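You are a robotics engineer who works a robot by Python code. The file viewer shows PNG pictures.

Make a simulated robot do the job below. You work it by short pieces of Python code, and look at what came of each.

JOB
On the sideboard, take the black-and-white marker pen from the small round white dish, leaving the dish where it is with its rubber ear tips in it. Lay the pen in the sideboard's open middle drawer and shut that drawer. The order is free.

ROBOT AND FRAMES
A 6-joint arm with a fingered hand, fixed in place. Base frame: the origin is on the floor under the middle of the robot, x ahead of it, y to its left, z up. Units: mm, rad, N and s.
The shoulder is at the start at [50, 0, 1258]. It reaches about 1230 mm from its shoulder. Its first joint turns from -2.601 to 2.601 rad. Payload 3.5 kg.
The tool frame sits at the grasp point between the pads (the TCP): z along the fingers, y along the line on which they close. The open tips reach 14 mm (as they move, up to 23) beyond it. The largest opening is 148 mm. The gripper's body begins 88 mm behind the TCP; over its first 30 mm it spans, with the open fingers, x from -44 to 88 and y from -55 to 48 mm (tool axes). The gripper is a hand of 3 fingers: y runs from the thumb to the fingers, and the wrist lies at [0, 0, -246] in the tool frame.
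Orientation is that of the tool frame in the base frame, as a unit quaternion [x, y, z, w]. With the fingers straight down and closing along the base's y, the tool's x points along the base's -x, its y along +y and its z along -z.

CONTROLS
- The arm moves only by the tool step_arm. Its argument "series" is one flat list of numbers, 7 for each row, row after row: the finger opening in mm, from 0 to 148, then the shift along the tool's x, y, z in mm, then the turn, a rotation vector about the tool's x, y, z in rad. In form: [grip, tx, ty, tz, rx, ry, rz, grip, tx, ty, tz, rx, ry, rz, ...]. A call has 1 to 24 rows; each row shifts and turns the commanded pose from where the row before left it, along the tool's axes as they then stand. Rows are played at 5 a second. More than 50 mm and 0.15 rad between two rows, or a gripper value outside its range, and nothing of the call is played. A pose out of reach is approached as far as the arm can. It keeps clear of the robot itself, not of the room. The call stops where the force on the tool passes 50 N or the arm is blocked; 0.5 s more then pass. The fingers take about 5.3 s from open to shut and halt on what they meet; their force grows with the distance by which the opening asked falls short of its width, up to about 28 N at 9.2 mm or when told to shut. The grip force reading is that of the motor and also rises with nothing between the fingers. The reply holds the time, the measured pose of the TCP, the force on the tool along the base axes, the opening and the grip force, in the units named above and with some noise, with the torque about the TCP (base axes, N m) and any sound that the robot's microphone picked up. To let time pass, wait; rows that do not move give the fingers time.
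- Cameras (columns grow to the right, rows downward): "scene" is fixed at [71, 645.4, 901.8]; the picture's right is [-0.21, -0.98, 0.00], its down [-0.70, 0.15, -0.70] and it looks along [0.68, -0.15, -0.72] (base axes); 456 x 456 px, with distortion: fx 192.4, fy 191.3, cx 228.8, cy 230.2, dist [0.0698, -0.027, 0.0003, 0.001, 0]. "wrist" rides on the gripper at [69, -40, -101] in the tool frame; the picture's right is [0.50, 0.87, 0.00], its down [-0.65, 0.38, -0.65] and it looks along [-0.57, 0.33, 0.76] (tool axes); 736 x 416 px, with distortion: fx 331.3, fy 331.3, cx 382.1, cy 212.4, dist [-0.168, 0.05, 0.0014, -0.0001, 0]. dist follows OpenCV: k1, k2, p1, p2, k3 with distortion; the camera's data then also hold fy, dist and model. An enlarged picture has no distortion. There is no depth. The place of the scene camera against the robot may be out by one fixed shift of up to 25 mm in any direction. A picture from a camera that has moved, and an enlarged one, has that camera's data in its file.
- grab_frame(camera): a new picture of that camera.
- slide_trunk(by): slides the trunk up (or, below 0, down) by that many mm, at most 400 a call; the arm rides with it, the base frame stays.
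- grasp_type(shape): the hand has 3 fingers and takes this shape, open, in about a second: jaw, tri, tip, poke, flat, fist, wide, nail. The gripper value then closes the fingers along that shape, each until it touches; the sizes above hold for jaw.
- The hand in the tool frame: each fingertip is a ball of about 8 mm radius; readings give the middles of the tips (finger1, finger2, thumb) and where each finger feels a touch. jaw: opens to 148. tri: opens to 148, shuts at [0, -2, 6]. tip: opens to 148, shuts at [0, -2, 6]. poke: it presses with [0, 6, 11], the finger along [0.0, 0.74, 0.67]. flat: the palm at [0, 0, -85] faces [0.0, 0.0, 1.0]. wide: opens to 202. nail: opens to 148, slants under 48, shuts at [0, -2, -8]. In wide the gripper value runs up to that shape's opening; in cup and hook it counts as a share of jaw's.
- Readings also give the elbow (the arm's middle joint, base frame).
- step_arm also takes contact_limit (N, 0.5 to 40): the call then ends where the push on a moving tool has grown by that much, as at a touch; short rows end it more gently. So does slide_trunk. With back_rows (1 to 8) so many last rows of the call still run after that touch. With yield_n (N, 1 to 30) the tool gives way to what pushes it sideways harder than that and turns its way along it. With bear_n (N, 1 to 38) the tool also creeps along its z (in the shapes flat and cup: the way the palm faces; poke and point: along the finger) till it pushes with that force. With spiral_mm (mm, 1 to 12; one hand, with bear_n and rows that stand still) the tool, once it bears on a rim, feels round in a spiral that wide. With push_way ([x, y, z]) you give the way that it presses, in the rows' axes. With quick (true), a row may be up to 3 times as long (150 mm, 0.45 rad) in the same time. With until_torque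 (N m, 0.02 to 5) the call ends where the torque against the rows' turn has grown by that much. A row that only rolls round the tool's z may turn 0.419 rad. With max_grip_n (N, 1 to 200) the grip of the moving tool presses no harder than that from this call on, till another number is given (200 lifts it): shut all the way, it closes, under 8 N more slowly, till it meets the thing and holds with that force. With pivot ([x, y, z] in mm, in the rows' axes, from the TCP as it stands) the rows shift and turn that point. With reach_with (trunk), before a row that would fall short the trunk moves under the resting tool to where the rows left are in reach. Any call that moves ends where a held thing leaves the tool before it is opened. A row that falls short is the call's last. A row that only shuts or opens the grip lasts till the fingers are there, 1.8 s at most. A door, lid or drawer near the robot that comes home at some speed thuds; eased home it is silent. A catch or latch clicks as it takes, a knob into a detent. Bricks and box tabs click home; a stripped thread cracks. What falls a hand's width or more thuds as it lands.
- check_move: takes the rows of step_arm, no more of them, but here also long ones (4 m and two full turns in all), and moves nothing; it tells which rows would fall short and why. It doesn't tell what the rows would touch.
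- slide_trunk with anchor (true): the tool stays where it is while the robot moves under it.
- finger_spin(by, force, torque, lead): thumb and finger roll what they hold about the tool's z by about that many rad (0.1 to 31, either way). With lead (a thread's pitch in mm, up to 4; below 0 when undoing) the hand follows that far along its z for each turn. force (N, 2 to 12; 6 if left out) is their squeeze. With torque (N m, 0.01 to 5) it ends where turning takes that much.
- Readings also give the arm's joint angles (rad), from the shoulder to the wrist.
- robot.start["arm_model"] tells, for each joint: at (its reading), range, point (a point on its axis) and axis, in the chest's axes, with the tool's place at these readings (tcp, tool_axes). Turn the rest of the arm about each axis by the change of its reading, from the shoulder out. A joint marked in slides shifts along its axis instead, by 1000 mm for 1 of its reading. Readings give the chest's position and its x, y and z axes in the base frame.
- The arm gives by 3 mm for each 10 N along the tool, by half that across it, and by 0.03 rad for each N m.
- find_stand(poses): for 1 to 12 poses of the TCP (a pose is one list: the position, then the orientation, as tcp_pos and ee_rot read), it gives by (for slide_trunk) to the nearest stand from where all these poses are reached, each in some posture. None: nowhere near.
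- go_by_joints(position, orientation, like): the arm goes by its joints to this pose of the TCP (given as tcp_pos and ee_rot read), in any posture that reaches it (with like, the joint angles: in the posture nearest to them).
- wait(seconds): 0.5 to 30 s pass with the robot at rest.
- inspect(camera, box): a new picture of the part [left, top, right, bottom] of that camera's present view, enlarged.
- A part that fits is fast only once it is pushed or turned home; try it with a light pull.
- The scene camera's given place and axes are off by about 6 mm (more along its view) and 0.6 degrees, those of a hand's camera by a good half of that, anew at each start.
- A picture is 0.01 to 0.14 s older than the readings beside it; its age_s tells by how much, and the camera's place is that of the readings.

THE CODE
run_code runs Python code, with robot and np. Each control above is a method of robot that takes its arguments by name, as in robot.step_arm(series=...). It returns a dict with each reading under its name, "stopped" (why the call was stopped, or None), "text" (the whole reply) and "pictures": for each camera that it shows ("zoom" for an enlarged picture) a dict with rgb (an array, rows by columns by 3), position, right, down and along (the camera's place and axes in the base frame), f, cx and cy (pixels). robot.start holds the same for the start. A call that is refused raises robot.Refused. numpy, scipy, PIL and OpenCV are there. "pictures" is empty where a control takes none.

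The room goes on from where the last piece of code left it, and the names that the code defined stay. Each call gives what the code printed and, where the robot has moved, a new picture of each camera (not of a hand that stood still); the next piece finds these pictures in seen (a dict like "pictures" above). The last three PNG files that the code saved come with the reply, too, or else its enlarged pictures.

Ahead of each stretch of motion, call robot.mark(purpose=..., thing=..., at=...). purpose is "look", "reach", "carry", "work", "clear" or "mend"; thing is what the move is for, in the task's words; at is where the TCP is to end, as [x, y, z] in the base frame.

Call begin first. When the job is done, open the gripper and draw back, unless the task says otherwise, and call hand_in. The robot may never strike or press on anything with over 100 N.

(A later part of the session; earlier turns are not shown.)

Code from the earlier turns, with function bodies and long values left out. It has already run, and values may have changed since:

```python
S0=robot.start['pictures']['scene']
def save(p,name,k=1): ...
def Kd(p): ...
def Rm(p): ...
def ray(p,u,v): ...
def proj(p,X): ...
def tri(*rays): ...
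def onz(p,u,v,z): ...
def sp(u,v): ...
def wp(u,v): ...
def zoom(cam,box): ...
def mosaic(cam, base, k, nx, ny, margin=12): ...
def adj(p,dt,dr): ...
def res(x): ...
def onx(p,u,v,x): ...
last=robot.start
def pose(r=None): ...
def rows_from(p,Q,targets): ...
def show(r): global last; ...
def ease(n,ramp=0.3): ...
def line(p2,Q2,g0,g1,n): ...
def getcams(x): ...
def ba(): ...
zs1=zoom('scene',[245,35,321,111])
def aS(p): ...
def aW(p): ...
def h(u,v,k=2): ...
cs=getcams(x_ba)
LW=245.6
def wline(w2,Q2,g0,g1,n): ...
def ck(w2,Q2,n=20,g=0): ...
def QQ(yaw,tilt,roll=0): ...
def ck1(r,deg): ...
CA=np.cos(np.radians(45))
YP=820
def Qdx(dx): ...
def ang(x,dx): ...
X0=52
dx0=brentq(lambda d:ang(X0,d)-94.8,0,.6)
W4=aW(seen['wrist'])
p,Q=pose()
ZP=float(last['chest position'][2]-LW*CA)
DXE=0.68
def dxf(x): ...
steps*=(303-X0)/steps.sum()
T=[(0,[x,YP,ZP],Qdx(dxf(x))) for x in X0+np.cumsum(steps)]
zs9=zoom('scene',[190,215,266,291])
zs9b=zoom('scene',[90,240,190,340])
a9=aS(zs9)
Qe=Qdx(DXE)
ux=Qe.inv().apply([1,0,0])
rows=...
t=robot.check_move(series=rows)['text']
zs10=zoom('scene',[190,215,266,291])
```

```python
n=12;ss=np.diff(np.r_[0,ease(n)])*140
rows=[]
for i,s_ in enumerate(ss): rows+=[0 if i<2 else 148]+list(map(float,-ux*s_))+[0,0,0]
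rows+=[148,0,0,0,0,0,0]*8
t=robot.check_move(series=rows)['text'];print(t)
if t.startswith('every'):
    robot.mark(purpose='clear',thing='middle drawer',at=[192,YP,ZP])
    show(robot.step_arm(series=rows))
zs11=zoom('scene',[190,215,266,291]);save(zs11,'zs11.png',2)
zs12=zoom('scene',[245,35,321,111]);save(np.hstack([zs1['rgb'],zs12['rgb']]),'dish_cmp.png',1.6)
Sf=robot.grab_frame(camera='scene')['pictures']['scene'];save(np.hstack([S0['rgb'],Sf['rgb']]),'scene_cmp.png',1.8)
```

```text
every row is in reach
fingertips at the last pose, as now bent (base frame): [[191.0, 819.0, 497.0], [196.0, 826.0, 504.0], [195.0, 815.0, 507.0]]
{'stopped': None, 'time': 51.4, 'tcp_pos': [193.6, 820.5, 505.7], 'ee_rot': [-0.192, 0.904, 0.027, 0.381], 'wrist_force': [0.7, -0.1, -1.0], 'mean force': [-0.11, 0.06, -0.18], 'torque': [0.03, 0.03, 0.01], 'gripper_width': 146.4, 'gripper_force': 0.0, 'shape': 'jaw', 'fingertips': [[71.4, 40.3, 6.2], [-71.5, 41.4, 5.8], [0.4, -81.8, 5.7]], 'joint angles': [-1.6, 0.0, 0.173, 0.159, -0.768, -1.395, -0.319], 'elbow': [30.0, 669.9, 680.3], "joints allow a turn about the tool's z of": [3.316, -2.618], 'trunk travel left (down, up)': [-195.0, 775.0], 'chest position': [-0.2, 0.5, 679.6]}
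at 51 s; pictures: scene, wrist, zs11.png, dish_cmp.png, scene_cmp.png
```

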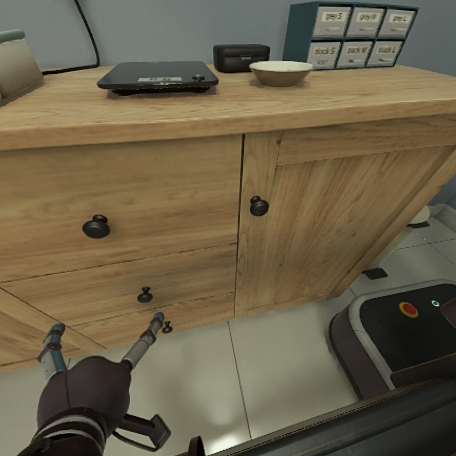

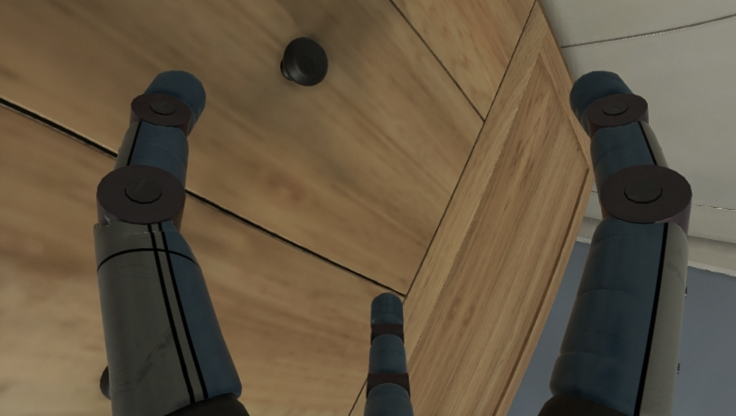

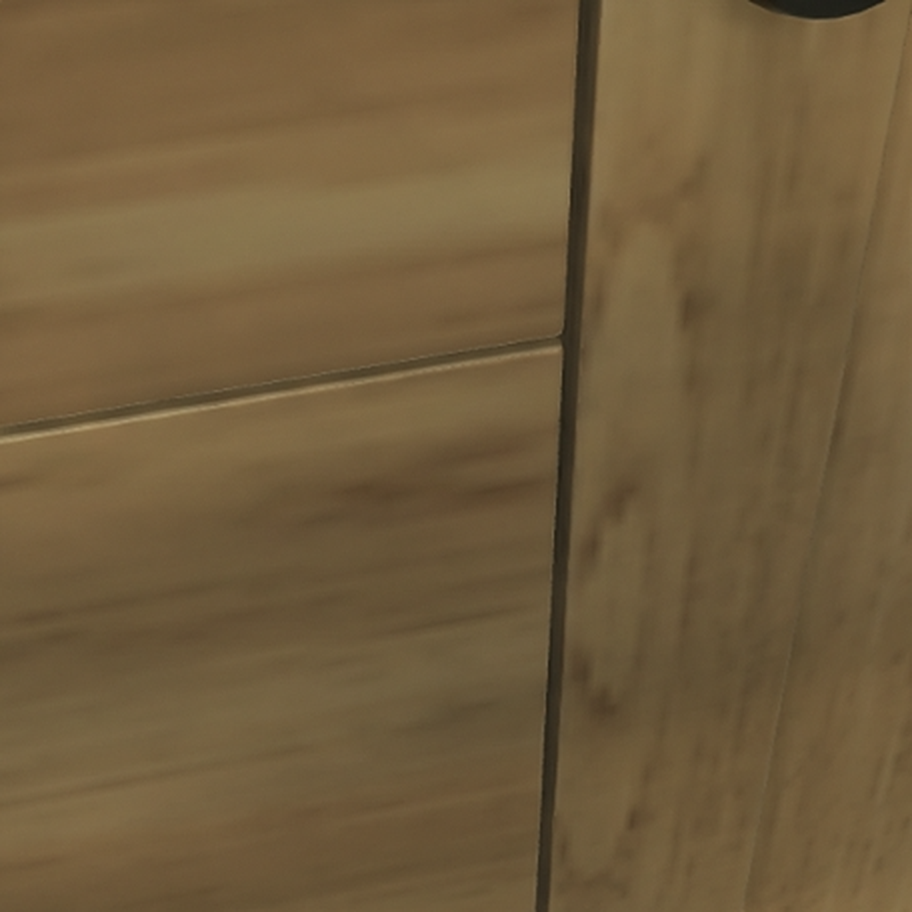

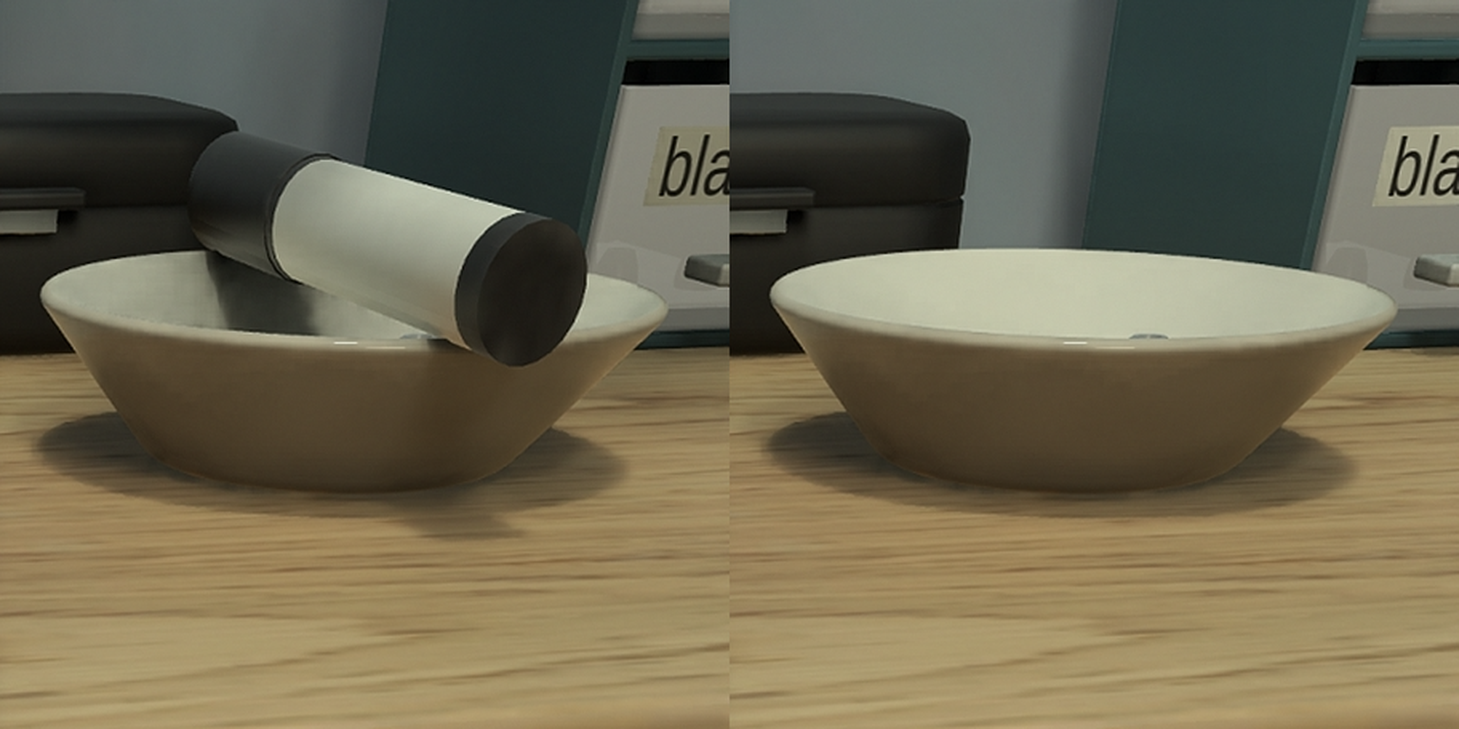

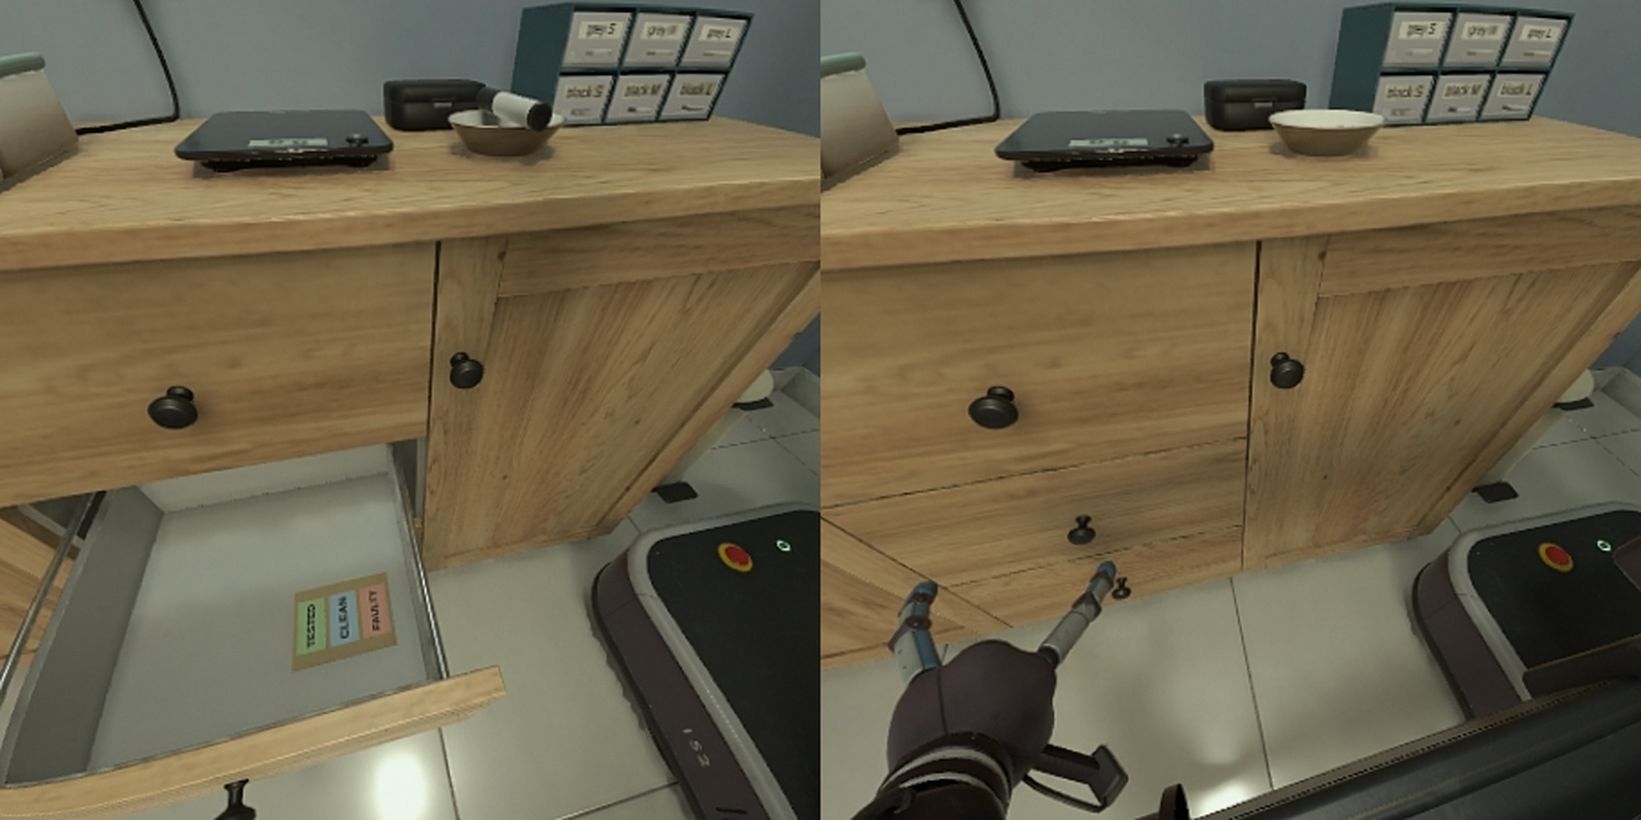

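Request:
hand_in()

```text
Handed in.
```

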